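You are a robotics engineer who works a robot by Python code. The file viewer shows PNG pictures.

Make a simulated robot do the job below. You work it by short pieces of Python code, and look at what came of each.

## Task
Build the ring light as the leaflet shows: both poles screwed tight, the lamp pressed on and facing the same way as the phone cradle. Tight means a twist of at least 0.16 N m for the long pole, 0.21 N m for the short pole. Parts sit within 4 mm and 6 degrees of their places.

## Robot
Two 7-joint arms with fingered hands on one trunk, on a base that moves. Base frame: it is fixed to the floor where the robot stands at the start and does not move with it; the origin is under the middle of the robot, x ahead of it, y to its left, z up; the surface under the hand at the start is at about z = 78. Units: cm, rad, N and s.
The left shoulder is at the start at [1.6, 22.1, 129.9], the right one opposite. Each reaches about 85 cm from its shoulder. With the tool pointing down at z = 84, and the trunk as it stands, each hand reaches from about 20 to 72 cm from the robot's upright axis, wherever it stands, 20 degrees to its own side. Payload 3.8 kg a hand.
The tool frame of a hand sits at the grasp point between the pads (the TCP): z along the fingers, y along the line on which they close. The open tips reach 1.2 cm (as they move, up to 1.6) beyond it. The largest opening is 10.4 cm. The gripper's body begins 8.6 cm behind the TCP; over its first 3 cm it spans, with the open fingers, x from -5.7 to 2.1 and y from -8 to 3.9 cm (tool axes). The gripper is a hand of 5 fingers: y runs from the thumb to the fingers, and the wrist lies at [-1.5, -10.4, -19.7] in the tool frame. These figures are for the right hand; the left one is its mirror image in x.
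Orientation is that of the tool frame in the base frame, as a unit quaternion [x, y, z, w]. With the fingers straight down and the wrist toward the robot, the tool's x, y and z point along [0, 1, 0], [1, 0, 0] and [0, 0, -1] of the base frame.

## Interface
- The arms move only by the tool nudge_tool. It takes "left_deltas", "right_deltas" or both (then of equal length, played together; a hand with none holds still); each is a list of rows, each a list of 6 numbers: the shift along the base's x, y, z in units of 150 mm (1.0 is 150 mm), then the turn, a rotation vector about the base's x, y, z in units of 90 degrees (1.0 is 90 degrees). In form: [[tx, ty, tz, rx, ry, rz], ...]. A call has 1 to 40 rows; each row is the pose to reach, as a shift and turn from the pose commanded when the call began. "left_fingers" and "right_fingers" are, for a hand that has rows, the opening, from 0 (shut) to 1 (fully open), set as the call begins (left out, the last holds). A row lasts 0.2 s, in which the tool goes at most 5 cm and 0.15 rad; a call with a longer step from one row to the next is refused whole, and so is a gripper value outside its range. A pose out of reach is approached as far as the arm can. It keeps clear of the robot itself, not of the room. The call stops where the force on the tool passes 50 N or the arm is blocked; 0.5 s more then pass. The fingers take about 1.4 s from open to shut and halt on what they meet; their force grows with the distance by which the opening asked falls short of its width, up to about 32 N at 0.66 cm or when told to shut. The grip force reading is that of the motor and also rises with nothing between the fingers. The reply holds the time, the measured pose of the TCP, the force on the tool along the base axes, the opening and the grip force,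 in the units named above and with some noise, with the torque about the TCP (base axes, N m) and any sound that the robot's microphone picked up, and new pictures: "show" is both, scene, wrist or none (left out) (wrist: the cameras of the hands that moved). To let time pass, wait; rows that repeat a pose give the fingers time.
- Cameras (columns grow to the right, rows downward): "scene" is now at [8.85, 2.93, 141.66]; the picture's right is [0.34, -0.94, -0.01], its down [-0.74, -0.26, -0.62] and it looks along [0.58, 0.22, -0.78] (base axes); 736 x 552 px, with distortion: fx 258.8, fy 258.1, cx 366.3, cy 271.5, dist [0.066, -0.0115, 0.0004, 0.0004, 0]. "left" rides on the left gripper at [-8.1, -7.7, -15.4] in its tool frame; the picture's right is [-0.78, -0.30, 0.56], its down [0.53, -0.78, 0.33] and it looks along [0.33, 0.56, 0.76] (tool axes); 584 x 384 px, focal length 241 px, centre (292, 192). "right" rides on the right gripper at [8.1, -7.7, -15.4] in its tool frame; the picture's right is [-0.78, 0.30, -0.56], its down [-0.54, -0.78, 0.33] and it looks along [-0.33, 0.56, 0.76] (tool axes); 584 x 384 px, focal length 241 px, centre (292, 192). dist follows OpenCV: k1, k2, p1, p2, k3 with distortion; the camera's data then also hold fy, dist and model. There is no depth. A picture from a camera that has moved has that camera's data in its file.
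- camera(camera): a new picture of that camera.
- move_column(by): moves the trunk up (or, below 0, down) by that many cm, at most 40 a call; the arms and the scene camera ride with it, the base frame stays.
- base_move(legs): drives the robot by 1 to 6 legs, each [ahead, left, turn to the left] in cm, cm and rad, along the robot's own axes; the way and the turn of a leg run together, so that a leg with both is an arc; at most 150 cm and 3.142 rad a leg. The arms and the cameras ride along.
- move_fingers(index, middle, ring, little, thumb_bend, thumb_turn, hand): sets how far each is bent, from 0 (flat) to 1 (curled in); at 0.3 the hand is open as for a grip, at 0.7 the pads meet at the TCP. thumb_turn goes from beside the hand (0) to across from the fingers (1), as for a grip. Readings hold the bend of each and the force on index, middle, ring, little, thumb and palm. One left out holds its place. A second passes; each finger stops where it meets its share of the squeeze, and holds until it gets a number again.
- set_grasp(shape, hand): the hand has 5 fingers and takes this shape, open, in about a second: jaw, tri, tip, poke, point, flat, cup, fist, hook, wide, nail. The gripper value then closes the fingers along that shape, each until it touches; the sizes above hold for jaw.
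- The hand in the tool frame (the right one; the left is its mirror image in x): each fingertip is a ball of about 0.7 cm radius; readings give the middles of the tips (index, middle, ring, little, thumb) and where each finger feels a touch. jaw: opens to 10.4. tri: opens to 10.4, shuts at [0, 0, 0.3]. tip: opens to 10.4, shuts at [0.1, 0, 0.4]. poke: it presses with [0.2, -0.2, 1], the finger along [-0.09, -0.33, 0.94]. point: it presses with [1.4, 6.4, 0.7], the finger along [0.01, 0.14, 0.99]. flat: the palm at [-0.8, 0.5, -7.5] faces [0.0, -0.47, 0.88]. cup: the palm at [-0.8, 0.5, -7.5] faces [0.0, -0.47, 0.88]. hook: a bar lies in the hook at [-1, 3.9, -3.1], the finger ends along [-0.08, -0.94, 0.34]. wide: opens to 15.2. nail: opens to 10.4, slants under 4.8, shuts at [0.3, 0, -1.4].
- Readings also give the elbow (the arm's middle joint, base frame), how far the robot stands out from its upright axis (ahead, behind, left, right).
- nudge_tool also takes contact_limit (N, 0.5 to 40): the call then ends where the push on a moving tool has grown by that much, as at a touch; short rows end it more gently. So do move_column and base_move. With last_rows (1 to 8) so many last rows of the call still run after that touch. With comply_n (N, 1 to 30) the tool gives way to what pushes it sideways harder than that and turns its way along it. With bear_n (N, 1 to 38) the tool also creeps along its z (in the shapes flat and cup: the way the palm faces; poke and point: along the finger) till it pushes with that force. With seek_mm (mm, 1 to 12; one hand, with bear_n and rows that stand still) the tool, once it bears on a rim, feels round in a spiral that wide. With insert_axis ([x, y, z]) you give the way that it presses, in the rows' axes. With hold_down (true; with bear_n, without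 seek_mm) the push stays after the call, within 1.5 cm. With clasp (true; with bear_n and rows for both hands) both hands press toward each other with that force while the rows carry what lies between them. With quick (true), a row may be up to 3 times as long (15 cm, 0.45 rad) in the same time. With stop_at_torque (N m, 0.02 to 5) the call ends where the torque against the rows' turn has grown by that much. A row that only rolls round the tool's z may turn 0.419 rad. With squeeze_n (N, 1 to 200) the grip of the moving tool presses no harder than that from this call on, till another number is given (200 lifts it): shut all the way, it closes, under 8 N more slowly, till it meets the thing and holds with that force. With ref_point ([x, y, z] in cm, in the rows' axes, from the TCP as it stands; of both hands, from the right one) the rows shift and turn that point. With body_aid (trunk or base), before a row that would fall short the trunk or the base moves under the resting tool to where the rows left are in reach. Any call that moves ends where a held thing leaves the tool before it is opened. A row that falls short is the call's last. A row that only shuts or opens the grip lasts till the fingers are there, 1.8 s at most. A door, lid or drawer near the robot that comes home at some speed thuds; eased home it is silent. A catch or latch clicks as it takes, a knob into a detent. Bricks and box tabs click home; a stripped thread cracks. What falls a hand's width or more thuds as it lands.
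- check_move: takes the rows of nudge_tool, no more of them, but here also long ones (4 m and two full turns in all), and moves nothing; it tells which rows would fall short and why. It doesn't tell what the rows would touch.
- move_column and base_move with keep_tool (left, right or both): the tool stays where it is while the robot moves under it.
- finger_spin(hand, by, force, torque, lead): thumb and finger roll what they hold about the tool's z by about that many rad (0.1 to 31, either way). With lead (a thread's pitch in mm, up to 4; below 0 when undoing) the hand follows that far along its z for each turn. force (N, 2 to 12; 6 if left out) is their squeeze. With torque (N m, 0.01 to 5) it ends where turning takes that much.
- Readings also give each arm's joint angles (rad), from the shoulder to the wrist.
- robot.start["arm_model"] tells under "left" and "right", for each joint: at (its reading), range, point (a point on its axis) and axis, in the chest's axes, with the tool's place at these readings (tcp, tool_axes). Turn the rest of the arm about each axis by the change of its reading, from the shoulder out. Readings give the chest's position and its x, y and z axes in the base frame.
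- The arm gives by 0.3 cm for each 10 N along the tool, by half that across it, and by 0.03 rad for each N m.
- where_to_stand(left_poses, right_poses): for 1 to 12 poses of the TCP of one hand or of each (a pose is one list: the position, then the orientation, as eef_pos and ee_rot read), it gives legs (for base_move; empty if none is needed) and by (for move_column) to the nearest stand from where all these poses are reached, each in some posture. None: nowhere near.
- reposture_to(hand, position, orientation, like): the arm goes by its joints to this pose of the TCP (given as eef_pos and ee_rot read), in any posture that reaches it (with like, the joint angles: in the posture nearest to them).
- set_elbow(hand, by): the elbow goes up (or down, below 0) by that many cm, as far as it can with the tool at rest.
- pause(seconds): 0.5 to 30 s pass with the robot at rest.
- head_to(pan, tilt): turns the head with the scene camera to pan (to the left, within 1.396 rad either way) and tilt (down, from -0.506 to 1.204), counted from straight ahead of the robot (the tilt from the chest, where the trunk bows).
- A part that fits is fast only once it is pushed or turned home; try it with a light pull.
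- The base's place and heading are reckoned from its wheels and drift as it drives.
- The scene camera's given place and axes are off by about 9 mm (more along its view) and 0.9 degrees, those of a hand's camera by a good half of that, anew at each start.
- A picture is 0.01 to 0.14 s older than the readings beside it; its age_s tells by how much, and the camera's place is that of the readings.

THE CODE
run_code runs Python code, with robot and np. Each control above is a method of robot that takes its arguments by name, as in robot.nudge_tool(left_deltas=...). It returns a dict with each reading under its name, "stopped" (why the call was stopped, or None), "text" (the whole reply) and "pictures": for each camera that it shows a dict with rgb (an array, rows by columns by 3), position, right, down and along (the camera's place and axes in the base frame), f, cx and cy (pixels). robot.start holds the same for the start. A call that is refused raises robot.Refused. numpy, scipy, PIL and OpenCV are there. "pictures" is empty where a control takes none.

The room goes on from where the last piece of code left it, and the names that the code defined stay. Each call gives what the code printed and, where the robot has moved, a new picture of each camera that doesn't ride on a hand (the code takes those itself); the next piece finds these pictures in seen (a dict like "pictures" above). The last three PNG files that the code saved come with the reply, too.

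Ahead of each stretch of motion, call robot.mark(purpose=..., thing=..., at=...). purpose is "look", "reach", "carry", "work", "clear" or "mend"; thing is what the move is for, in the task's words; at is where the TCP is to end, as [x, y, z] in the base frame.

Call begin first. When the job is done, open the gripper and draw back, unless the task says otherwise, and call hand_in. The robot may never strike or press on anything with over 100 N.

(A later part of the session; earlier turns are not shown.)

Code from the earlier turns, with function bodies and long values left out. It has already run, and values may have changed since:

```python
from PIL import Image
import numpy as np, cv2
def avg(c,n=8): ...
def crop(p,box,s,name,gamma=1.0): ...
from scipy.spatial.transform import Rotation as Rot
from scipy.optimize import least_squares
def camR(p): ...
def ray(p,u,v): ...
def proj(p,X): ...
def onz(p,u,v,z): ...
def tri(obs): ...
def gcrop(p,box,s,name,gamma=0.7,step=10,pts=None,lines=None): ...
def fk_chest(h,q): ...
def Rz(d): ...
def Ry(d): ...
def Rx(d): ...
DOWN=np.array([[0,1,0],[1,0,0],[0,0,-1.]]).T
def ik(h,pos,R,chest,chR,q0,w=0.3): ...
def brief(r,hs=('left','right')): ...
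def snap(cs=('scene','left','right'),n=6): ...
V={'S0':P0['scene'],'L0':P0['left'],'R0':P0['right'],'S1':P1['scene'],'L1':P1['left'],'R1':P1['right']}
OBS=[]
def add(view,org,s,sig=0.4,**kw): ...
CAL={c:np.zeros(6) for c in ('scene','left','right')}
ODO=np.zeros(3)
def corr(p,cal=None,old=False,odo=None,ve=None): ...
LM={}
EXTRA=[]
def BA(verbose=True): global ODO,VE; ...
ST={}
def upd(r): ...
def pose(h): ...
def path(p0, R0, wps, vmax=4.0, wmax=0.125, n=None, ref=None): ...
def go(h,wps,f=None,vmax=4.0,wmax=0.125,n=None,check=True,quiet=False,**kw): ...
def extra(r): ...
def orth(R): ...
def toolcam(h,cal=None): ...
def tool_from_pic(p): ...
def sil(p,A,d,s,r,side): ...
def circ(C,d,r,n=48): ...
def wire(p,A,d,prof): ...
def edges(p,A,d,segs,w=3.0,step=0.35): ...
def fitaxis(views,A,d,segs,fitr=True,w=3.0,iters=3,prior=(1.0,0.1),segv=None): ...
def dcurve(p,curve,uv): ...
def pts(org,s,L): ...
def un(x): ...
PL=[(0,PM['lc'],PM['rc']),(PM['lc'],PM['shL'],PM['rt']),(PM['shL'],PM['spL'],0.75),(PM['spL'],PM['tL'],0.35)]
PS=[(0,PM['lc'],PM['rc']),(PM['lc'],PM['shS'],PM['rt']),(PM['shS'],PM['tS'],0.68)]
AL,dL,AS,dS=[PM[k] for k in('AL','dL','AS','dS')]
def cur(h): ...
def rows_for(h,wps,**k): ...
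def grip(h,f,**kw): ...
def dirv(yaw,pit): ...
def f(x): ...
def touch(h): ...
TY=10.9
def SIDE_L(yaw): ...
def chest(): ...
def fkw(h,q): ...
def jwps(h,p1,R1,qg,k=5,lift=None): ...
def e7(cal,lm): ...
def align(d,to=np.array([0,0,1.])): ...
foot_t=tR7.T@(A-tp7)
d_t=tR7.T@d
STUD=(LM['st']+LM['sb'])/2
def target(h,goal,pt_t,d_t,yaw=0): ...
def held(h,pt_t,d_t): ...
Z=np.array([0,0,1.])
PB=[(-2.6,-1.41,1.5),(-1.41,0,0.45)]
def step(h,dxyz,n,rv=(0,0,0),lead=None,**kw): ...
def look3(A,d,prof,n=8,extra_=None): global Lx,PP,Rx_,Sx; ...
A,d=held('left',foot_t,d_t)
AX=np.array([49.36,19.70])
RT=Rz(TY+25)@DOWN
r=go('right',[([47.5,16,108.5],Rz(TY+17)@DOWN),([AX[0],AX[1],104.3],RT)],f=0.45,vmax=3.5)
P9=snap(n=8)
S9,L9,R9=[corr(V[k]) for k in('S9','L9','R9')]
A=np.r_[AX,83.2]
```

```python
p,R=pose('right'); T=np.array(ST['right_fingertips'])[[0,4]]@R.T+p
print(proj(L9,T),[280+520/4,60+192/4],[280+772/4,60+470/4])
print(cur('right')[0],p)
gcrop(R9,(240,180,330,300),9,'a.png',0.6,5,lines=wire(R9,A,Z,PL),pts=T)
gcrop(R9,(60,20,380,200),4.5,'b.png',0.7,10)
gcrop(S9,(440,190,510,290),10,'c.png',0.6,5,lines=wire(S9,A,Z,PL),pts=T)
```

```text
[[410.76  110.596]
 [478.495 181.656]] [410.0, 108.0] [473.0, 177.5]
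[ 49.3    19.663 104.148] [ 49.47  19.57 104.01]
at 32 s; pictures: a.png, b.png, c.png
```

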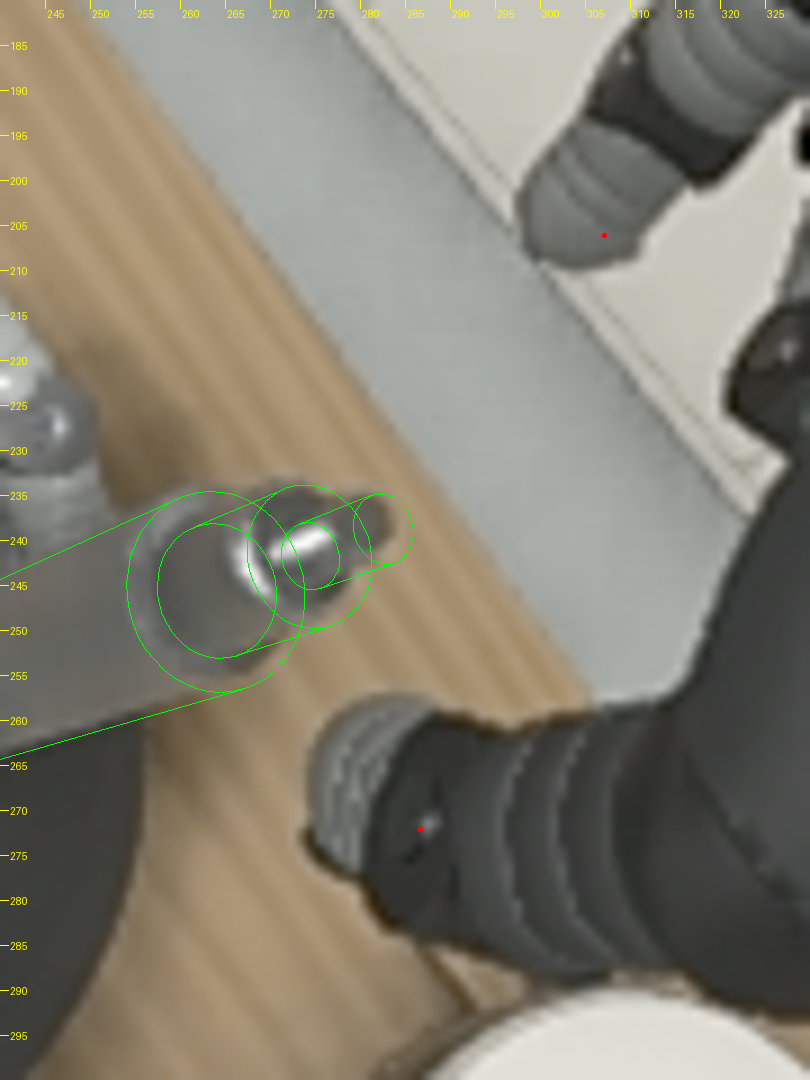

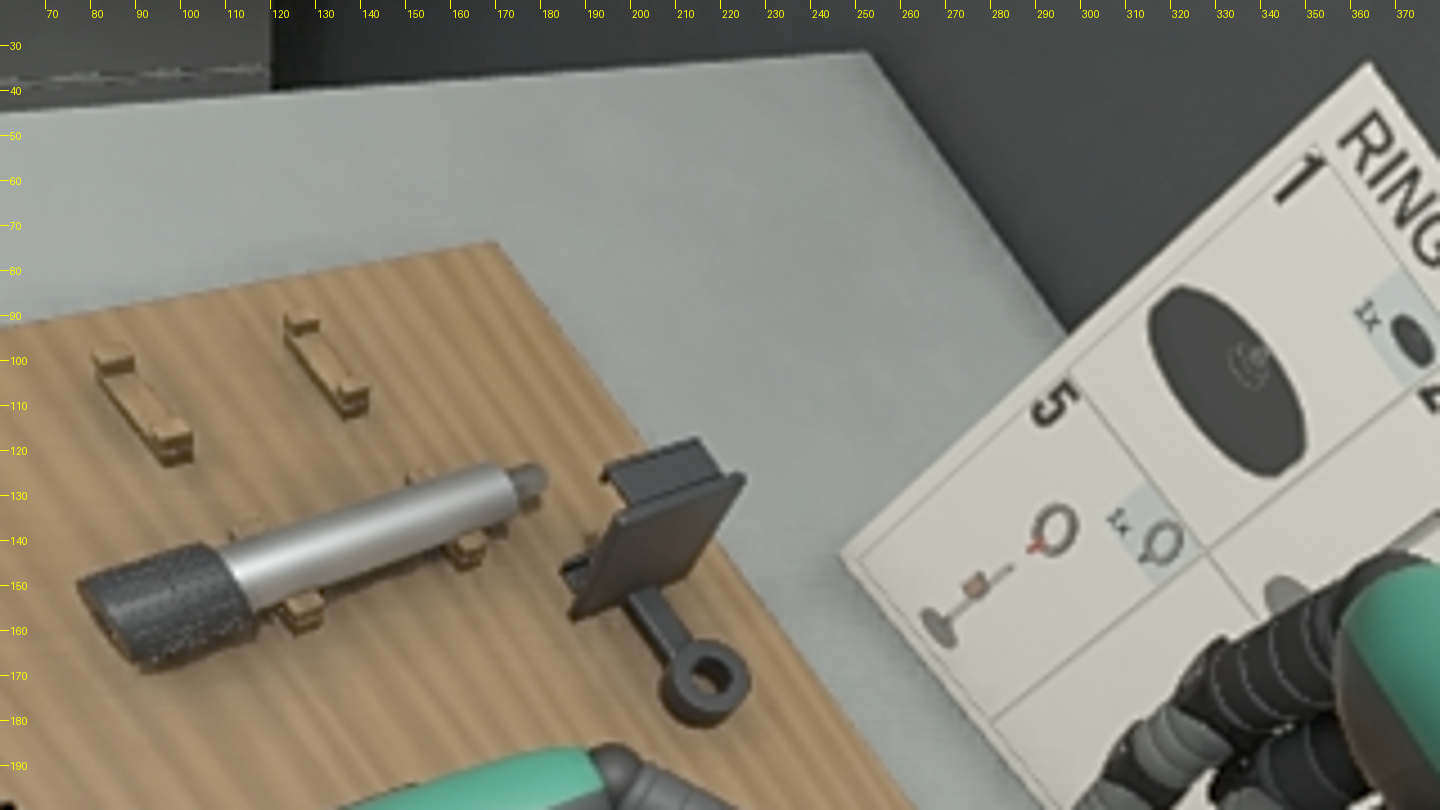

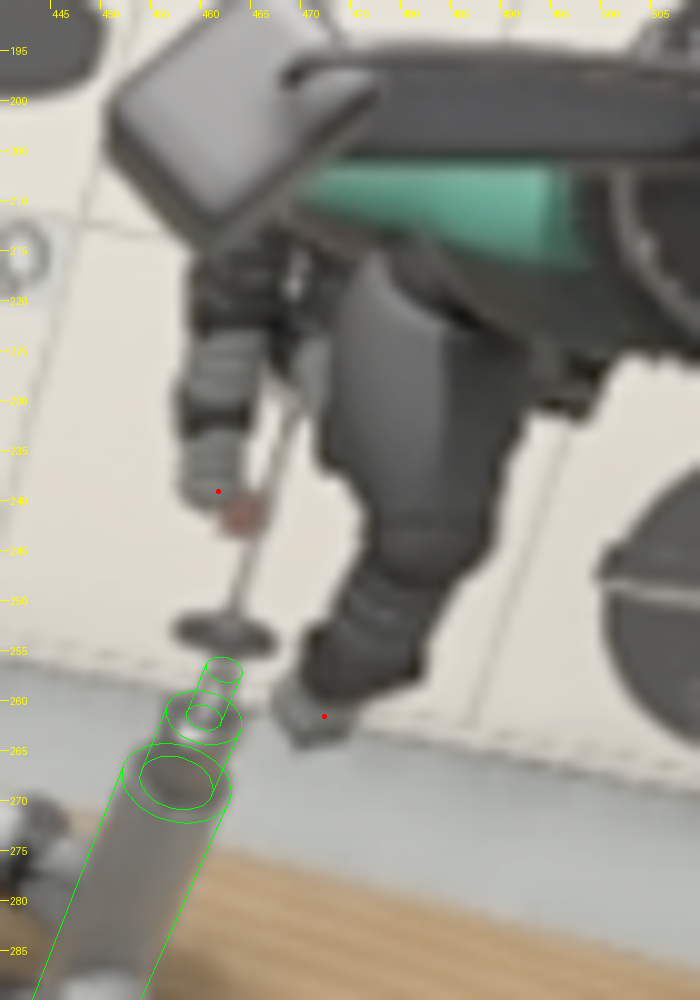

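```python
import inspect
add('R9',(60,20),4.5,bFL=(495,240),tFL=(868,52),ch=(707,673),l5=(1055,531),b5=(940,628),lbl=(838,554),stip=(546,476))
add('R9',(0,0),2.5,0.6,bFR=(903,836))
add('R9',(240,180),9,0.5,p9t=(362,520),p9s=(200,583),ri9=(578,211)); add('R9',(240,180),9,1.2,rt9=(385,775))
add('L9',(280,60),4,0.6,p9t=(503,403),p9s=(318,527),ri9=(520,192),rt9=(772,470),b4=(222,452),ltr=(420,315))
add('S9',(440,190),10,0.6,p9t=(217,676),p9s=(168,783),ri9=(211,478),rt9=(311,712),bf=(225,634))
tip9=np.array(ST['right_fingertips'])[[0,4]]
def e9(cal,lm):
    c=toolcam('right',cal['right']); 
    res=list(((proj(c,tip9)-np.array([[240+578/9,180+211/9],[240+385/9,180+775/9]]))/np.array([[0.8],[1.4]])).ravel())
    p=corr(V['R9'],cal['right'])
    res+=[(np.linalg.norm(lm['ri9']-p['position'])-np.linalg.norm(tip9[0]-c['position']))/0.1,(np.linalg.norm(lm['rt9']-p['position'])-np.linalg.norm(tip9[1]-c['position']))/0.1]
    res+=list((lm['p9t']-lm['p9s']-[0,0,3.45])/0.06)
    return np.array(res)
EXTRA.append(e9)
def BA(verbose=True,show=None):
    global ODO,VE
    names=sorted({o[1] for o in OBS if sum(1 for x in OBS if x[1]==o[1])>1}); vs=sorted({o[0] for o in OBS})
    for n in names:
        if n not in LM: LM[n]=tri([(corr(V[o[0]],old=o[0] in('S0','L0','R0')),o[2],o[3]) for o in OBS if o[1]==n])[0]
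    x0=np.r_[CAL['scene'],CAL['left'],CAL['right'],ODO,np.concatenate([VE.get(v,np.zeros(6)) for v in vs]),np.concatenate([LM[n] for n in names])]
    ob=[o for o in OBS if o[1] in names]
    byv={v:[o for o in ob if o[0]==v] for v in vs}
    def un(x): return {'scene':x[:6],'left':x[6:12],'right':x[12:18]},x[18:21],x[21:21+6*len(vs)].reshape(-1,6),dict(zip(names,x[21+6*len(vs):].reshape(-1,3)))
    def f(x):
        cal,odo,ve,lm=un(x); res=[]
        for i,v in enumerate(vs):
            if not byv[v]: continue
            p=corr(V[v],cal[V[v]['cam']],v in('S0','L0','R0'),odo,ve[i])
            q=proj(p,np.array([lm[o[1]] for o in byv[v]]))
            res.append(((q-np.array([o[2:4] for o in byv[v]]))/np.array([o[4] for o in byv[v]])[:,None]).ravel())
        res+= [cal['scene']/[.5,.5,.9,.009,.009,.009],cal['left']/[.3,.3,.5,.006,.006,.006],cal['right']/[.3,.3,.5,.006,.006,.006],odo/[.4,.4,.008],(ve/[.07,.07,.07,.0015,.0015,.0015]).ravel()]
        zb=[lm[k][2] for k in ('bFL','bFR','bNL','bNR')]; res.append((zb-np.mean(zb))/0.03)
        zb=[lm[k][2] for k in ('tFL','tNL','tNR')]; res.append((zb-np.mean(zb))/0.05)
        res.append((lm['bFL']+lm['bNR']-lm['bFR']-lm['bNL'])/0.05)
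        res.append([(np.linalg.norm(lm['bFL']-lm['bNR'])-np.linalg.norm(lm['bFR']-lm['bNL']))/0.05])
        for e in EXTRA: res.append(np.atleast_1d(e(cal,lm)))
        return np.concatenate(res)
    s=least_squares(f,x0,loss='soft_l1',f_scale=2.0,x_scale='jac',max_nfev=25)
    cal,ODO,ve,lm=un(s.x); CAL.update(cal); LM.update(lm)
    C=np.linalg.pinv(s.jac.T@s.jac); sd=np.sqrt(np.diag(C)); _,_,_,sl=un(sd)
    VE=dict(zip(vs,ve))
    if verbose:
        print('cost',s.cost,'n',len(s.fun)-len(s.x),'odo',ODO)
        for c in cal: print(c,cal[c][:3],np.degrees(cal[c][3:]))
        for n in names:
            if show is None or n in show: print(n,lm[n].round(2),'+-',sl[n].round(2))
        i=0
        for v in vs:
            for o in byv[v]:
                e=s.fun[i:i+2]*o[4]; i+=2
                if np.abs(e).max()>1.0: print('  big',v,o[1],e.round(1))
BA(show=['st','sb','ch','p9t','p9s','ri9','rt9','bFL','stip'])
print({k:VE[k][:3].round(2) for k in VE})
R9=corr(V['R9'],ve=VE['R9']); c=toolcam('right')
for k in('p9t','p9s','ri9','rt9'): print(k,c['position']+camR(c)@camR(R9).T@(LM[k]-R9['position']))
```

```text
cost 53.31559365629924 n 215 odo [-0.049  0.287 -0.003]
scene [-0.81  -0.208  1.332] [ 0.933  0.065 -0.398]
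left [0.224 0.273 0.467] [-0.007  0.118 -0.133]
right [-0.345  0.386 -1.083] [ 0.287 -0.256  0.244]
bFL [58.54 56.07 78.92] +- [0.06 0.09 0.13]
ch [57.25 33.91 81.21] +- [0.09 0.06 0.13]
p9s [49.2  19.68 98.04] +- [0.08 0.07 0.07]
p9t [ 49.24  19.7  101.5 ] +- [0.08 0.06 0.07]
ri9 [ 51.8   21.43 103.75] +- [0.08 0.06 0.06]
rt9 [ 46.92  17.92 103.63] +- [0.08 0.08 0.07]
sb [49.27 19.68 82.44] +- [0.07 0.06 0.12]
st [49.29 19.69 83.86] +- [0.07 0.06 0.11]
stip [54.65 43.41 81.13] +- [0.06 0.05 0.13]
  big R1 stip [ 0.6 -1.2]
  big S1 stip [ 1.1 -0.2]
{'L0': array([0.04, 0.03, 0.02]), 'L1': array([-0.02,  0.03,  0.04]), 'L2': array([-0.03, -0.01, -0.03]), 'L4': array([-0.01,  0.01,  0.  ]), 'L5': array([-0.02, -0.01,  0.  ]), 'L7': array([ 0.01, -0.05, -0.02]), 'L9': array([-0.03, -0.02,  0.05]), 'R0': array([-0.06,  0.01,  0.03]), 'R1': array([ 0.03,  0.01, -0.04]), 'R7': array([ 0.05,  0.04, -0.01]), 'R9': array([0.  , 0.02, 0.01]), 'S0': array([ 0.01, -0.03,  0.  ]), 'S1': array([-0.01,  0.01, -0.  ]), 'S7': array([-0.01,  0.02,  0.  ]), 'S9': array([-0.  ,  0.01, -0.01])}
p9t [ 0.034 -0.073  2.657]
p9s [ 0.029 -0.123  6.117]
ri9 [-0.046  3.022  0.424]
rt9 [-0.06  -2.986  0.521]
at 32 s; pictures: none, as the robot has not moved
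```

```python
p,R=cur('right'); dp=R@np.array([0.0,-0.08,4.55])
robot.mark(purpose='reach',thing='long pole',at=(p+dp).round(1).tolist())
r=go('right',[(p+dp,R)],f=0.3,vmax=2.0)
r=upd(robot.nudge_tool(right_deltas=[[0]*6],right_fingers=0.0,squeeze_n=8)); brief(r); touch('right'); extra(r); print(r['right_mean force'],r['left_mean force'])
look3(0,0,0)
gcrop(Lx,(300,100,520,260),5,'a.png',0.6,10,lines=wire(Lx,np.array([49.25,19.69,83.2]),Z,PL))
```

```text
t 33.5 stopped: None
  right pos [49.38, 19.52, 99.64] q [0.457, 0.889, 0.002, 0.0] F [0.4, -0.6, 0.4] T [0.01, -0.02, -0.03] gap 3.15 grip 0.1
    joints [0.553, 0.239, -0.63, 1.789, 0.356, -1.433, 0.293] elbow [22.87, -11.41, 106.49] ff [0.0, 0.0, 0.0, 0.1, 0.0, 0.1]
  >> right joints allow a turn about the tool's z of: [1.396, -2.269]
t 36.1 stopped: None
  left pos [49.05, 19.89, 92.02] q [0.354, 0.619, -0.34, 0.613] F [0.5, -2.4, 1.4] T [0.01, 0.01, 0.01] gap 1.71 grip 14.2
    joints [-0.04, -0.019, -0.229, 1.41, 2.073, -0.394, -0.593] elbow [-1.21, 33.2, 100.64] ff [5.1, 7.6, 0.0, 0.0, 13.0, 0.0]
  right pos [49.41, 19.52, 99.6] q [0.457, 0.889, 0.002, 0.0] F [-0.6, 0.3, -0.4] T [0.02, -0.04, -0.07] gap 1.04 grip 7.6
    joints [0.553, 0.239, -0.63, 1.789, 0.356, -1.431, 0.293] elbow [22.87, -11.41, 106.49] ff [7.9, 0.1, 0.1, 0.0, 7.5, 0.0]
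  gap 1.04 grip 7.6 ff [7.9, 0.1, 0.1, 0.0, 7.5, 0.0] 
  tips [[0.11, 1.16, 0.39], [-0.8, -0.33, -5.65], [-2.49, -0.58, -6.37], [-3.7, -0.59, -6.81], [0.0, -1.53, 0.33]] 
  touch [[0.11, 0.67, 0.38], None, None, None, [0.07, -0.91, 0.22]]
  >> right joints allow a turn about the tool's z of: [1.396, -2.269]
[0.43, 0.28, 0.13] [0.53, -1.62, 1.69]
at 36 s; pictures: scene, a.png
```

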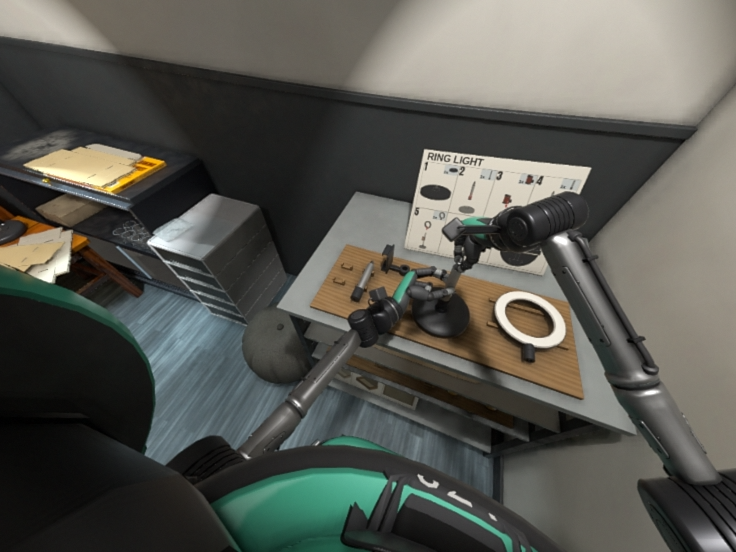

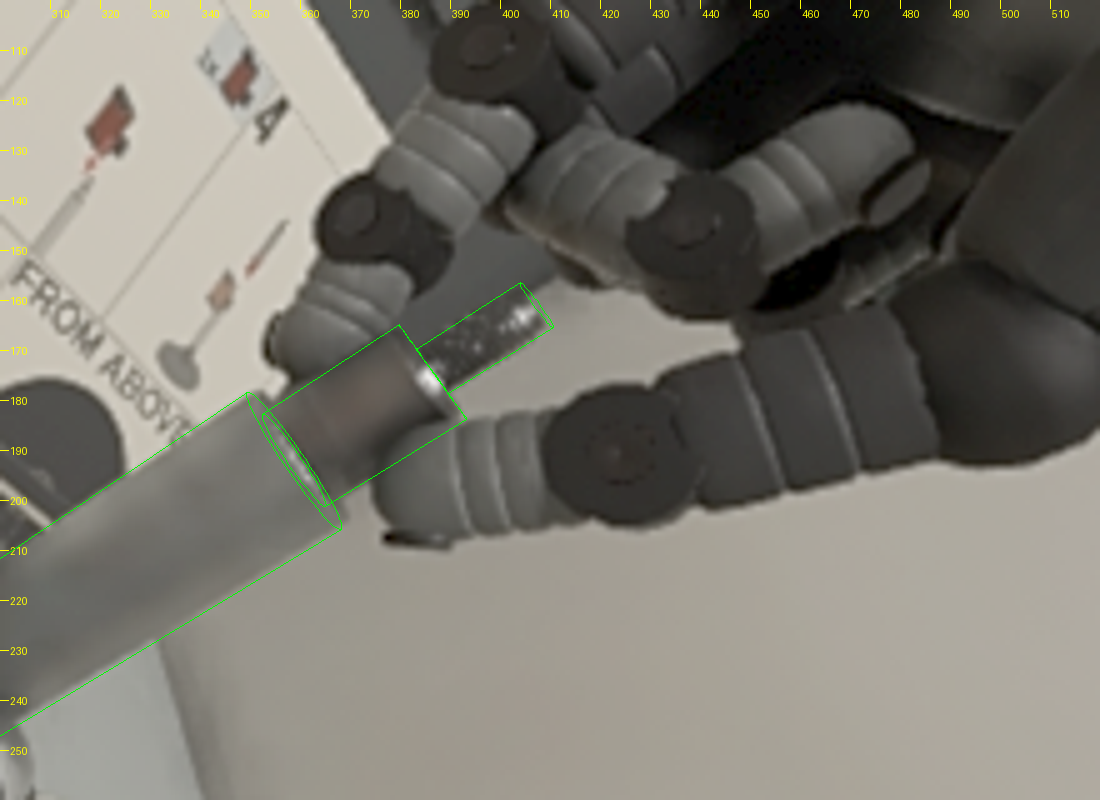

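```python
L7,R1,R9,L1=[corr(V[k],ve=VE[k]) for k in('L7','R1','R9','L1')]
TB=Rz(TY)
def uvz(X): return (np.asarray(X)@TB)
for n,a,b,c in [('plate top near back',(200,312),(157,335),(622,520)),('plate top far back',(348,262),(257,247),(745,480)),('plate bot near',(68,522),(200,460),(575,620)),('jaw near',(115,220),(96,288),(601,470)),('jaw far',(243,195),(174,224),(698,438))]:
    X,e=tri([(L7,a[0]/3.5,a[1]/3.5),(R1,b[0]/4,b[1]/4),(R9,60+c[0]/4.5,20+c[1]/4.5)]); print(n,uvz(X-LM['ch']).round(2),X.round(2),e)
def hand_spheres(h,g):
    s=[]; a=g/2
    def seg(p,q,r,n=3):
        for t in np.linspace(0,1,n): s.append(list(np.array(p)*(1-t)+np.array(q)*t)+[r])
    for x in(0.85,-0.85):
        seg((x,a+.7,.35),(x,a+1.4,-1.4),.75); seg((x,a+1.4,-1.4),(x,a*.7+2.8,-3.6),.85); seg((x,a*.7+2.8,-3.6),(x,3.6,-7.3),.95)
    seg((0,-a-.8,.3),(0,-a-2,-2),.85); seg((0,-a-2,-2),(0,-a*.5-3.5,-5.2),1.1); seg((0,-a*.5-3.5,-5.2),(0,-3.3,-9),1.7)
    for x,z in((-2.7,-3.6),(-4.3,-4.6)):
        seg((x,2.6,z),(x*.95,.2,z-.4),.9); seg((x,2.6,z),(x,3.2,-7.5),.9); seg((x*.95,.2,z-.4),(x*.9,-.7,z-2.3),.8)
    for x in(0.4,-1.7,-3.8): seg((x,2.2,-8.3),(x*.7-.5,-3.5,-12),1.9,4)
    seg((-1.5,-5.5,-13.5),(-1.5,-10.4,-19.7),4.0,4)
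    s.append([8.4,-8.3,-16.2,2.8])
    s=np.array(s)
    if h=='left': s[:,0]*=-1
    return s
def cyl_pts(A,d,prof,ds=0.5):
    return np.vstack([circ(A+t*d,d,r,12) for s0,s1,r in prof for t in np.arange(s0,s1+.01,ds)])
def box_pts(lo,hi,ds=0.5):
    g=np.meshgrid(*[np.linspace(l,h_,max(2,int((h_-l)/ds)+1)) for l,h_ in zip(lo,hi)]); return np.stack([x.ravel() for x in g],1)
STUD=np.array([49.28,19.69,83.86]); AXp=np.array([49.26,19.69,0])
OB={}
OB['base']=np.vstack([circ(AXp+[0,0,81.6-1.3*(r/7.8)**2],Z,r,48) for r in np.arange(0.5,7.9,0.5)])
OB['pole']=cyl_pts(AXp+[0,0,83.2],Z,PL)
OB['short']=cyl_pts(AS,dS,PS)
CRL=np.vstack([box_pts((-2.8,4.9,-2.1),(2.8,5.5,5.2)),box_pts((-2.2,5.5,4.2),(2.2,7.8,5.0)),box_pts((-2.2,5.5,-2.1),(2.2,7.8,-1.2)),box_pts((-.5,1.5,-1.5),(.5,4.9,-.5)),cyl_pts(np.array([0,0,-2.]),Z,[(0,2,1.6)])])
OB['cradle']=CRL@TB.T+LM['ch']
def clear(h,p0,R0,rows,g,obs=None,extra_sph=None,verbose=True):
    S_=hand_spheres(h,g)
    if extra_sph is not None: S_=np.vstack([S_,extra_sph])
    obs=OB if obs is None else obs; out={k:[] for k in list(obs)+['board']}
    for rw in rows:
        p=p0+np.array(rw[:3])*15; R=Rot.from_rotvec(np.array(rw[3:])*np.pi/2).as_matrix()@R0
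        C=S_[:,:3]@R.T+p
        for k,O in obs.items():
            rr=O[:,3] if O.shape[1]==4 else 0
            out[k].append((np.linalg.norm(C[:,None]-O[None,:,:3],axis=2)-S_[:,3:4]-rr).min())
        out['board'].append((C[:,2]-S_[:,3]).min()-79.0)
    if verbose:
        for k in out: print('  ',k,np.round(out[k],1).tolist() if min(out[k])<3 else '>%.1f'%min(out[k]))
    return out
def other(h,g):
    p,R=cur(h); S_=hand_spheres(h,g); return np.c_[S_[:,:3]@R.T+p,S_[:,3]]
def polar(r,deg,z): return AXp+[r*np.cos(np.radians(TY+deg)),r*np.sin(np.radians(TY+deg)),z]
RPRESS=Rz(TY-50)@Ry(-25)@DOWN
p0,R0=cur('left')
from scipy.spatial.transform import Slerp
def mid(Ra,Rb,t): return Slerp([0,1],Rot.from_matrix([Ra,Rb]))(t).as_matrix()
W=[(p0-3.2*R0[:,2],mid(R0,RPRESS,0.05)),(polar(7.5,120,89.5),mid(R0,RPRESS,0.55)),(polar(7.0,130,84.5),RPRESS)]
rows=[[0]*6]+path(p0,R0,W,vmax=2.5)
print(len(rows),robot.check_move(left_deltas=rows)['text'][:300])
clear('left',p0,R0,rows,3.6,dict(OB,right=other('right',1.5)))
q,e,pp=ik('left',polar(5.7,130,81.8),RPRESS,*chest(),np.array([0.2,0.1,0.1,1.3,0.5,-0.7,0.])); print(q,e,pp[3],pp[5])
```

```text
plate top near back [-2.36  4.84  5.56] [54.01 38.22 86.76] [[0.1, 0.4], [-0.6, -0.3], [0.2, 0.1]]
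plate top far back [2.83 4.54 5.72] [59.17 38.9  86.92] [[0.0, 0.1], [-0.3, 0.3], [0.4, -0.2]]
plate bot near [-2.48  4.75 -1.77] [53.92 38.11 79.44] [[0.0, 0.0], [0.1, -0.1], [-0.1, 0.0]]
jaw near [-1.97  6.67  5.91] [54.06 40.09 87.11] [[1.3, 1.6], [-1.0, 0.2], [0.4, -0.6]]
jaw far [2.1  6.62 5.79] [58.06 40.81 86.99] [[0.4, 0.6], [-0.2, -0.2], [-0.0, -0.1]]
18 every row is in reach
left fingertips at the last pose, as now bent (base frame): [[44.4, 22.4, 85.0], [45.5, 23.7, 84.9], [42.9, 28.1, 90.4], [43.3, 29.2, 90.7], [42.8, 24.9, 83.7]]
   base [5.7, 6.0, 6.8, 7.6, 8.2, 8.8, 8.5, 8.1, 7.7, 7.2, 6.7, 6.2, 5.6, 4.9, 4.2, 3.4, 2.7, 2.4]
   pole [0.7, 0.8, 1.9, 2.4, 2.9, 3.2, 3.5, 3.6, 3.8, 3.8, 3.7, 3.6, 3.5, 3.4, 3.2, 2.7, 2.6, 2.5]
   short >8.2
   cradle >8.7
   right >5.0
   board >3.3
[ 0.04   0.187 -0.322  1.521  1.051 -0.668 -1.035] 0.01205125908978842 [ -0.274  38.935 101.114] [31.974 35.665 95.268]
at 36 s; pictures: scene
```

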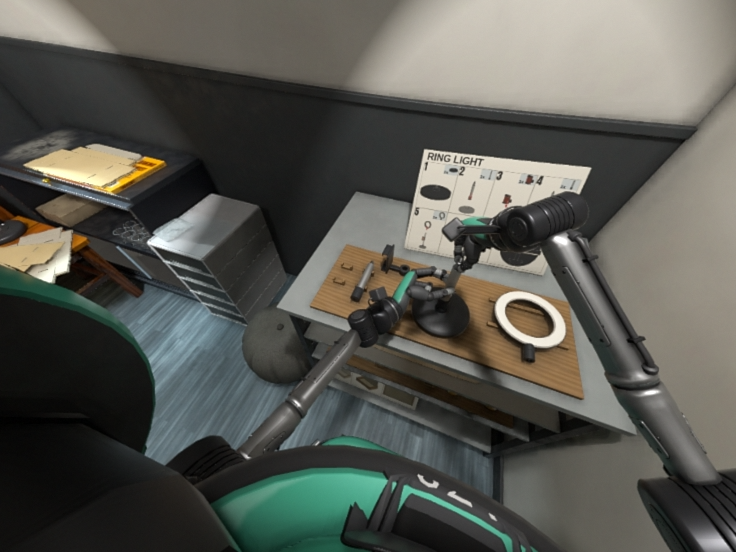

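```python
robot.mark(purpose='reach',thing='base, to hold it while the long pole is screwed',at=polar(5.3,130,82.4).round(1).tolist())
r=upd(robot.nudge_tool(left_deltas=rows,left_fingers=0.35)); brief(r); extra(r)
r=go('left',[(polar(5.3,130,83.0),RPRESS)],f=0.1,n=3)
r=upd(robot.nudge_tool(left_deltas=[[0]*6]*8,bear_n=12,insert_axis=[0,0,-1],hold_down=True)); brief(r); extra(r); touch('left'); print(r.get('left_mean force'),r.get('right_mean force'))
look3(0,0,0)
gcrop(Lx,(100,0,584,384),2.8,'a.png',0.6,20,lines=wire(Lx,AXp+[0,0,83.2],Z,PL)+wire(Lx,STUD,Z,PB))
```

```text
t 41.3 stopped: None
  left pos [43.74, 24.04, 84.49] q [0.883, 0.418, 0.094, 0.191] F [-0.3, 0.3, -1.2] T [-0.01, 0.0, 0.0] gap 3.49 grip 0.0
    joints [0.136, 0.494, -0.6, 1.656, 1.058, -0.49, -0.684] elbow [0.23, 46.82, 103.84] ff [0.1, 0.0, 0.0, 0.0, 0.1, 0.1]
  right pos [49.41, 19.54, 99.6] q [0.457, 0.889, 0.002, 0.001] F [0.6, -0.8, -0.1] T [-0.01, -0.03, -0.02] gap 1.04 grip 8.4
    joints [0.553, 0.239, -0.63, 1.789, 0.356, -1.431, 0.293] elbow [22.87, -11.41, 106.49] ff [7.4, 0.0, 0.1, 0.1, 7.6, 0.0]
  >> left joints allow a turn about the tool's z of: [2.793, -0.698]
t 42.6 stopped: None
  left pos [45.21, 22.91, 83.1] q [0.882, 0.419, 0.094, 0.195] F [0.2, -0.4, 0.3] T [0.0, -0.03, -0.01] gap 0.85 grip 0.0
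    joints [0.188, 0.438, -0.637, 1.552, 1.101, -0.457, -0.747] elbow [1.95, 45.65, 103.61] ff [0.0, 0.0, 0.1, 0.1, 0.1, 0.1]
  >> left joints allow a turn about the tool's z of: [2.618, -0.524]
t 44.7 stopped: None
  left pos [45.39, 22.77, 83.31] q [0.88, 0.42, 0.093, 0.201] F [3.0, -3.1, 13.3] T [-0.01, 0.06, 0.01] gap 1.0 grip 0.1
    joints [0.194, 0.438, -0.637, 1.546, 1.124, -0.454, -0.754] elbow [2.03, 46.03, 103.56] ff [0.0, 0.0, 0.0, 0.0, 13.5, 0.0]
  right pos [49.35, 19.51, 99.63] q [0.457, 0.889, 0.003, 0.001] F [2.0, 0.7, 0.1] T [0.0, -0.03, 0.01] gap 1.03 grip 8.0
    joints [0.553, 0.239, -0.63, 1.789, 0.354, -1.431, 0.293] elbow [22.87, -11.41, 106.49] ff [8.1, 0.0, 0.1, 0.0, 6.6, 0.0]
  >> left joints allow a turn about the tool's z of: [2.618, -0.524]
  gap 1.0 grip 0.1 ff [0.0, 0.0, 0.0, 0.0, 13.5, 0.0] 
  tips [[-0.94, 1.25, 0.4], [0.9, 1.26, 0.43], [2.59, -0.71, -5.55], [3.66, -0.77, -6.23], [-0.11, -1.07, 0.3]] 
  touch [None, None, None, None, [-0.45, -1.33, 1.19]]
[0.1, -0.38, 11.91] [1.43, 0.15, -0.07]
at 45 s; pictures: scene, a.png
```

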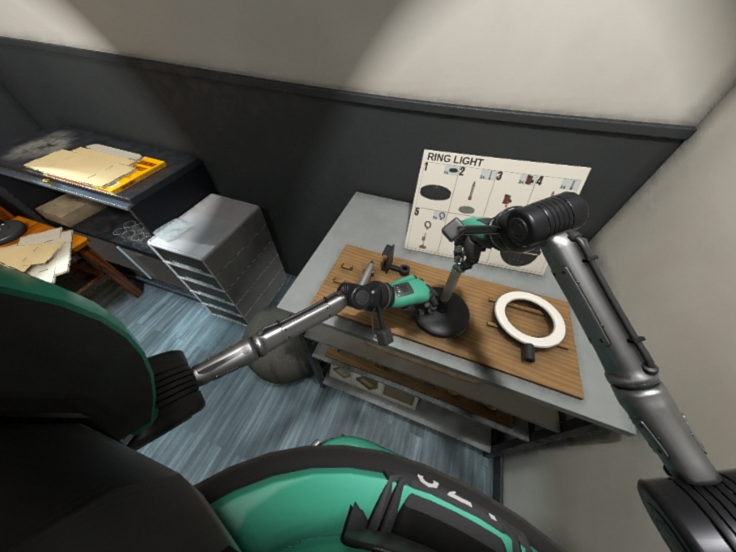

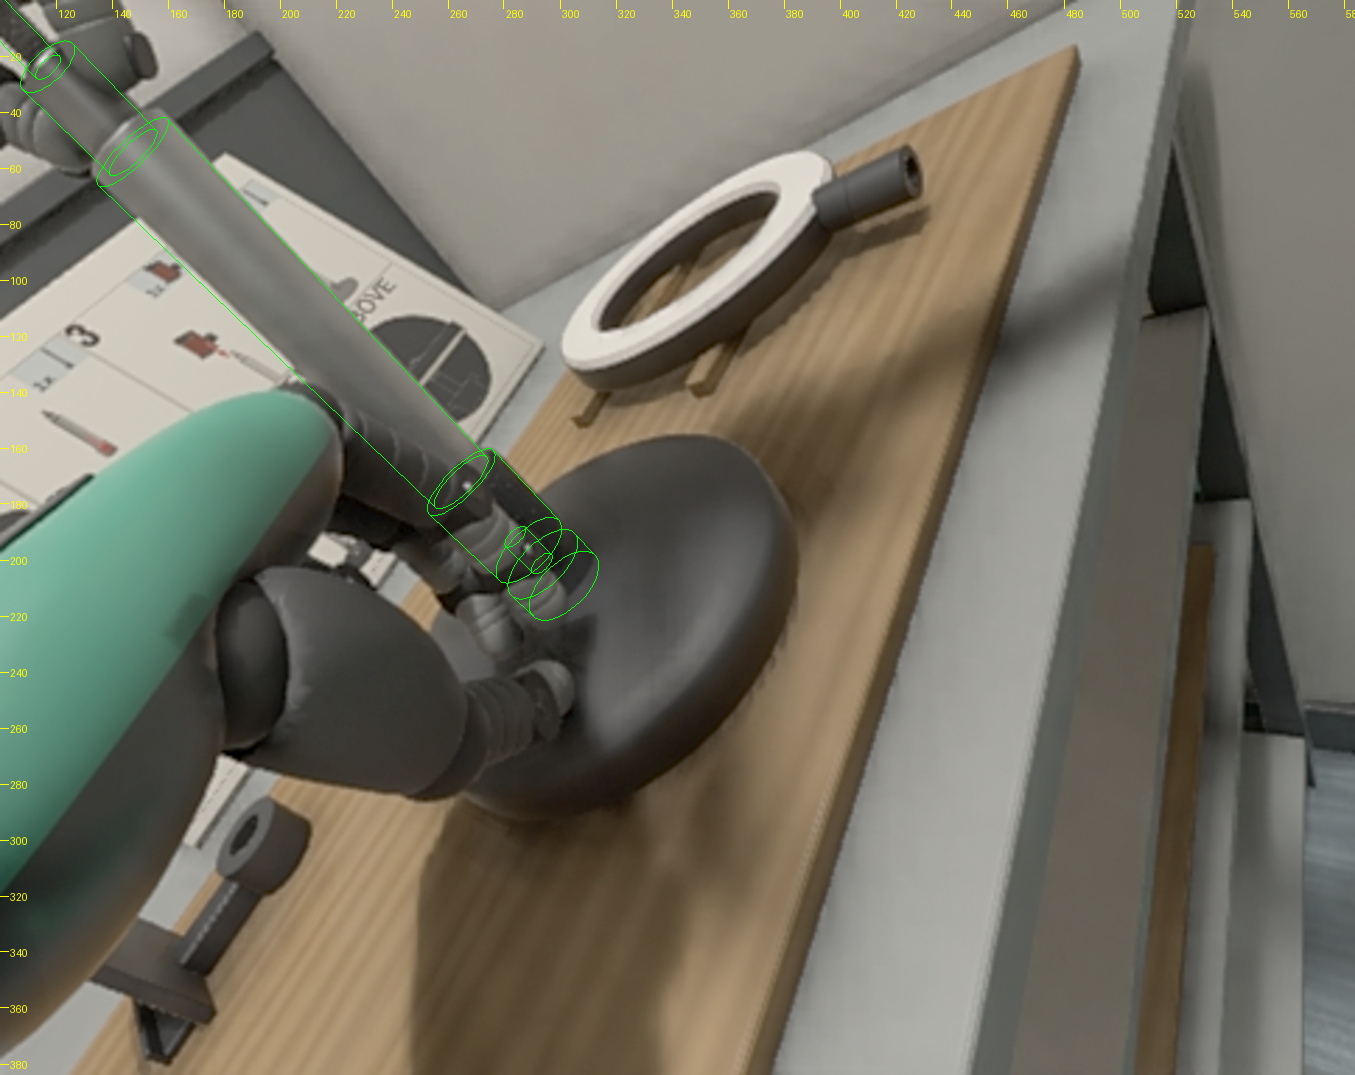

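```python
P10=dict(PP); V['L10']=P10['left']
def show_pole(name='a.png'):
    a=crop(PP['left'],(105,5,185,85),7,'t.png',0.7); b=crop(PP['left'],(260,150,340,230),7,'t.png',0.45)
    return a,b
a0,b0=show_pole()
robot.mark(purpose='work',thing='long pole',at=[49.4,19.5,99.0])
r=upd(robot.finger_spin(hand='right',by=12.5,force=7,torque=0.1,lead=1.25)); brief(r); extra(r); touch('right')
look3(0,0,0); a1,b1=show_pole()
def sheet(ims,name,cols=2):
    w=max(i.width for i in ims); h=max(i.height for i in ims); rows=(len(ims)+cols-1)//cols
    S_=Image.new('RGB',(w*cols,h*rows))
    for k,i in enumerate(ims): S_.paste(i,((k%cols)*w,(k//cols)*h))
    S_.save(name)
sheet([a0,b0,a1,b1],'a.png')
import os; os.remove('t.png')
```

```text
t 78.8 stopped: None
  left pos [45.42, 22.79, 83.39] q [0.879, 0.422, 0.094, 0.199] F [1.6, -2.2, 13.4] T [0.01, 0.08, -0.03] gap 1.12 grip 0.0
    joints [0.194, 0.438, -0.637, 1.55, 1.117, -0.456, -0.747] elbow [2.03, 45.85, 103.61] ff [0.1, 0.0, 0.0, 0.0, 12.3, 0.1]
  right pos [49.39, 19.61, 99.53] q [0.457, 0.889, 0.003, 0.001] F [-0.5, 0.1, 0.2] T [0.03, 0.01, 0.03] gap 1.69 grip 0.1
    joints [0.552, 0.241, -0.63, 1.787, 0.354, -1.428, 0.291] elbow [22.95, -11.66, 106.3] ff [0.0, 0.0, 0.0, 0.0, 0.0, 0.0]
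  >> fingers rolled: 12.531
  >> strokes: 17
  gap 1.69 grip 0.1 ff [0.0, 0.0, 0.0, 0.0, 0.0, 0.0] 
  tips [[0.49, 1.54, 0.5], [-0.83, -0.32, -5.11], [-2.51, -0.52, -5.84], [-3.78, -0.73, -6.47], [-0.52, -1.78, 0.32]] 
  touch [[0.07, 0.68, 0.38], None, None, None, [0.11, -0.9, 0.25]]
at 79 s; pictures: scene, a.png
```

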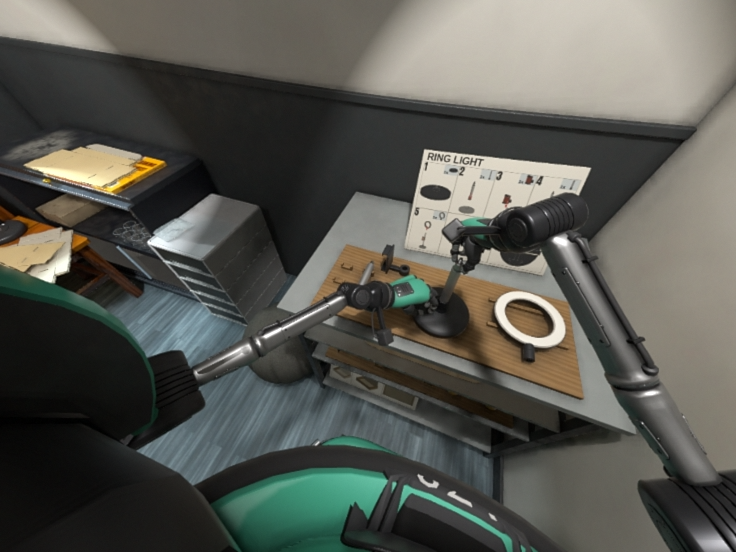

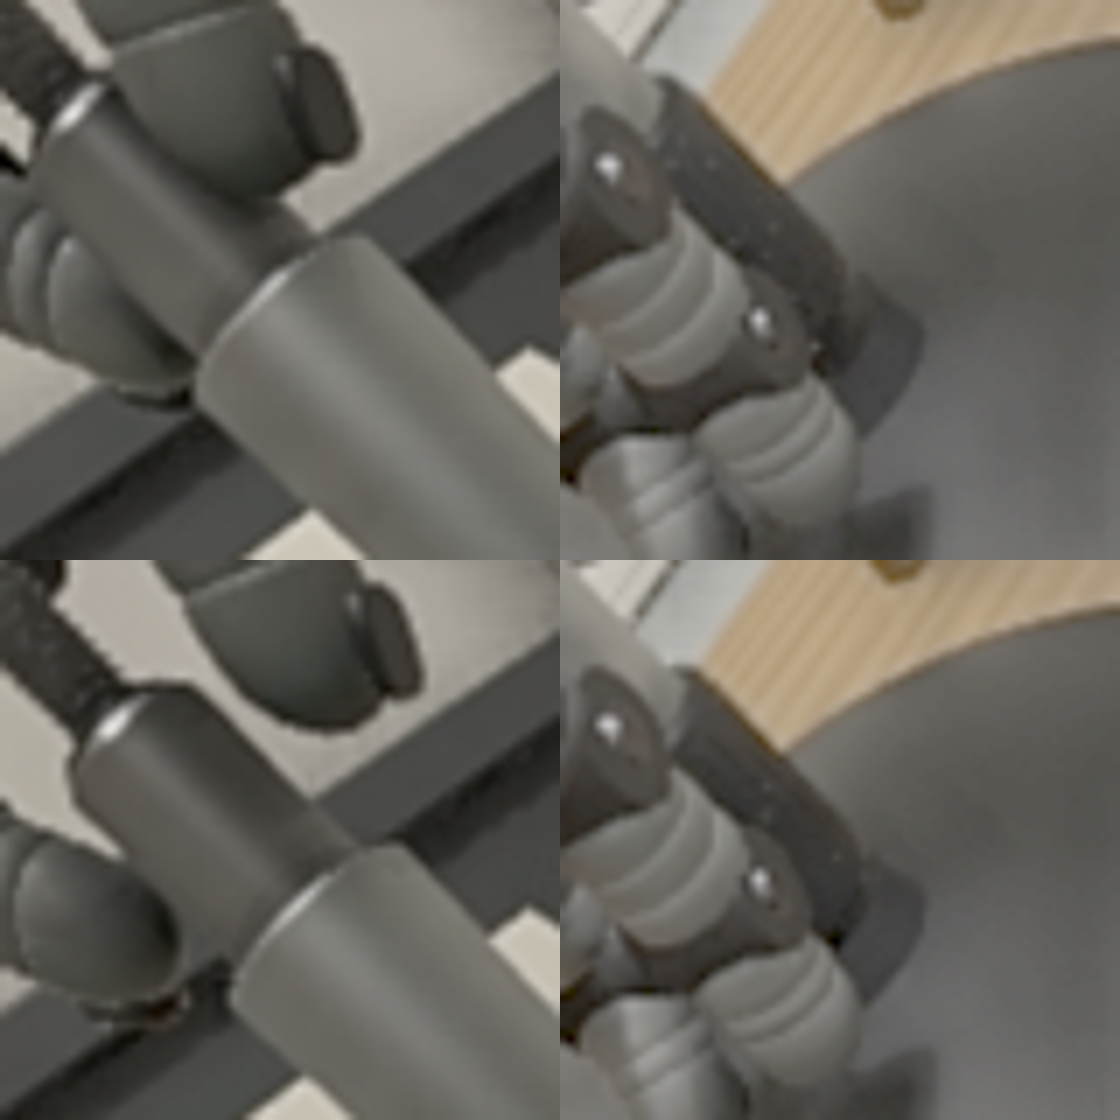

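```python
robot.mark(purpose='work',thing='long pole',at=[49.4,19.6,98.7])
r=step('right',[0,0,-0.6],2)
r=upd(robot.finger_spin(hand='right',by=10,force=9,torque=0.24,lead=2.5)); brief(r); extra(r); touch('right')
look3(0,0,0); a2,b2=show_pole(); sheet([a1,b1,a2,b2],'a.png'); os.remove('t.png')
```

```text
t 80.2 stopped: None
  right pos [49.39, 19.42, 98.78] q [0.457, 0.889, 0.003, 0.001] F [-0.5, -0.6, -0.5] T [0.0, -0.02, -0.01] gap 2.01 grip 0.1
    joints [0.543, 0.241, -0.634, 1.775, 0.351, -1.408, 0.29] elbow [22.46, -11.35, 106.28] ff [0.0, 0.0, 0.1, 0.0, 0.1, 0.0]
  >> right joints allow a turn about the tool's z of: [1.396, -2.269]
t 123.5 stopped: None
  left pos [45.47, 22.88, 83.41] q [0.88, 0.42, 0.094, 0.2] F [1.6, -0.6, 12.4] T [0.03, 0.09, -0.01] gap 1.18 grip 0.0
    joints [0.195, 0.44, -0.639, 1.55, 1.117, -0.456, -0.747] elbow [1.97, 45.92, 103.48] ff [0.0, 0.1, 0.1, 0.0, 11.9, 0.0]
  right pos [48.94, 19.43, 98.47] q [0.82, 0.573, 0.002, -0.001] F [0.3, -1.4, -0.2] T [-0.03, -0.03, -0.04] gap 1.66 grip 0.0
    joints [0.499, -0.091, -0.646, 1.63, -0.387, -1.787, 1.049] elbow [19.9, -2.2, 105.42] ff [0.7, 0.1, 0.0, 0.0, 0.8, 0.1]
  >> fingers rolled: 10.001
  >> strokes: 13
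  gap 1.66 grip 0.0 ff [0.7, 0.1, 0.0, 0.0, 0.8, 0.1] 
  tips [[0.03, 1.49, 0.41], [-0.77, -0.15, -5.82], [-2.48, -0.39, -6.58], [-3.69, -0.54, -7.04], [-0.18, -1.35, 0.18]] 
  touch [[0.17, 0.99, 0.73], None, None, None, [0.21, -0.58, 0.16]]
at 123 s; pictures: scene, a.png
```

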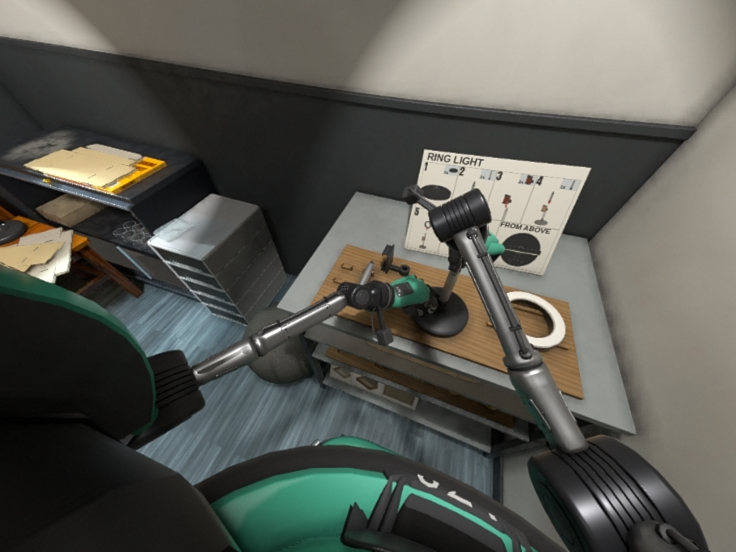

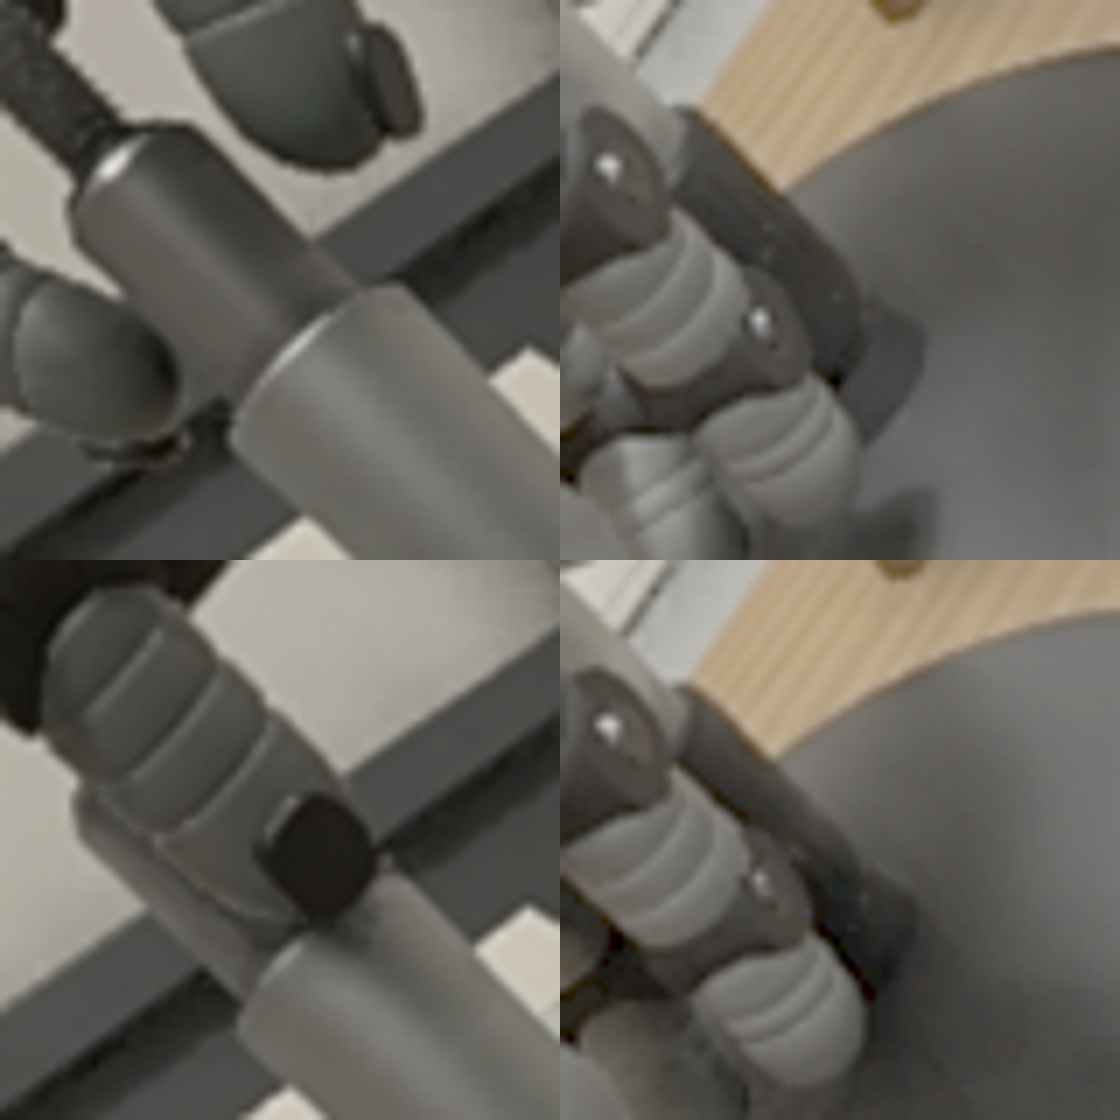

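```python
print(ST['text'])
A=AXp+[0,0,82.45]
gcrop(Lx,(100,0,400,300),4,'a.png',0.6,10,lines=wire(Lx,A,Z,PL)+wire(Lx,STUD,Z,[(-2.3,-1.41,1.42)]))
gcrop(Rx_,(130,150,400,384),4.5,'b.png',0.6,10,lines=wire(Rx_,A,Z,PL)+wire(Rx_,STUD,Z,[(-2.3,-1.41,1.42)]))
gcrop(Sx,(400,220,500,345),8,'c.png',0.6,10,lines=wire(Sx,A,Z,PL)+wire(Sx,STUD,Z,[(-2.3,-1.41,1.42)]))
print(cur('right'))
```

```text
time_s: 123.5
left_eef_pos: [45.47, 22.88, 83.41]
left_ee_rot: [0.88, 0.42, 0.094, 0.2]
left_wrist_force: [1.6, -0.6, 12.4]
left_mean force: [0.85, -0.35, 12.04]
left_still pressing with: 12
left_torque: [0.03, 0.09, -0.01]
left_finger_gap: 1.18
left_grip_force: 0.0
left_shape: tri
left_bend: [0.66, 0.66, 0.95, 0.96, 0.65, 1.0]
left_finger forces: [0.0, 0.1, 0.1, 0.0, 11.9, 0.0]
left_fingertips: [[-0.94, 1.25, 0.4], [0.9, 1.26, 0.43], [2.59, -0.71, -5.55], [3.66, -0.77, -6.23], [0.02, -1.3, 0.22]]
left_touch: [-, -, -, -, [-0.4, -1.54, 1.27]]
left_joint angles: [0.195, 0.44, -0.639, 1.55, 1.117, -0.456, -0.747]
left_elbow: [1.97, 45.92, 103.48]
right_eef_pos: [48.94, 19.43, 98.47]
right_ee_rot: [0.82, 0.573, 0.002, -0.001]
right_wrist_force: [0.3, -1.4, -0.2]
right_mean force: [-0.92, -1.44, 0.2]
right_torque: [-0.03, -0.03, -0.04]
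right_finger_gap: 1.66
right_grip_force: 0.0
right_shape: tip
right_bend: [0.63, 1.0, 1.0, 1.0, 0.64, 1.0]
right_finger forces: [0.7, 0.1, 0.0, 0.0, 0.8, 0.1]
right_fingertips: [[0.03, 1.49, 0.41], [-0.77, -0.15, -5.82], [-2.48, -0.39, -6.58], [-3.69, -0.54, -7.04], [-0.18, -1.35, 0.18]]
right_touch: [[0.17, 0.99, 0.73], -, -, -, [0.21, -0.58, 0.16]]
right_joint angles: [0.499, -0.091, -0.646, 1.63, -0.387, -1.787, 1.049]
right_elbow: [19.9, -2.2, 105.42]
trunk travel left (down, up): [-37.0, 8.6]
robot x, y, heading: [-0.05, 12.18, 0.19]
stands out: [53.9, 33.6, 40.7, 34.0]
chest position: [-2.57, 11.43, 130.03]
chest axes: [[0.9819, 0.1884, -0.02], [-0.1884, 0.9821, 0.0002], [0.0197, 0.0036, 0.9998]]
head pan, tilt: [0.351, 0.88]
fingers rolled: 10.001
strokes: 13
(array([48.981, 19.568, 98.533]), array([[ 0.343,  0.939,  0.001],
       [ 0.939, -0.343,  0.003],
       [ 0.003, -0.   , -1.   ]]))
at 123 s; pictures: a.png, b.png, c.png
```

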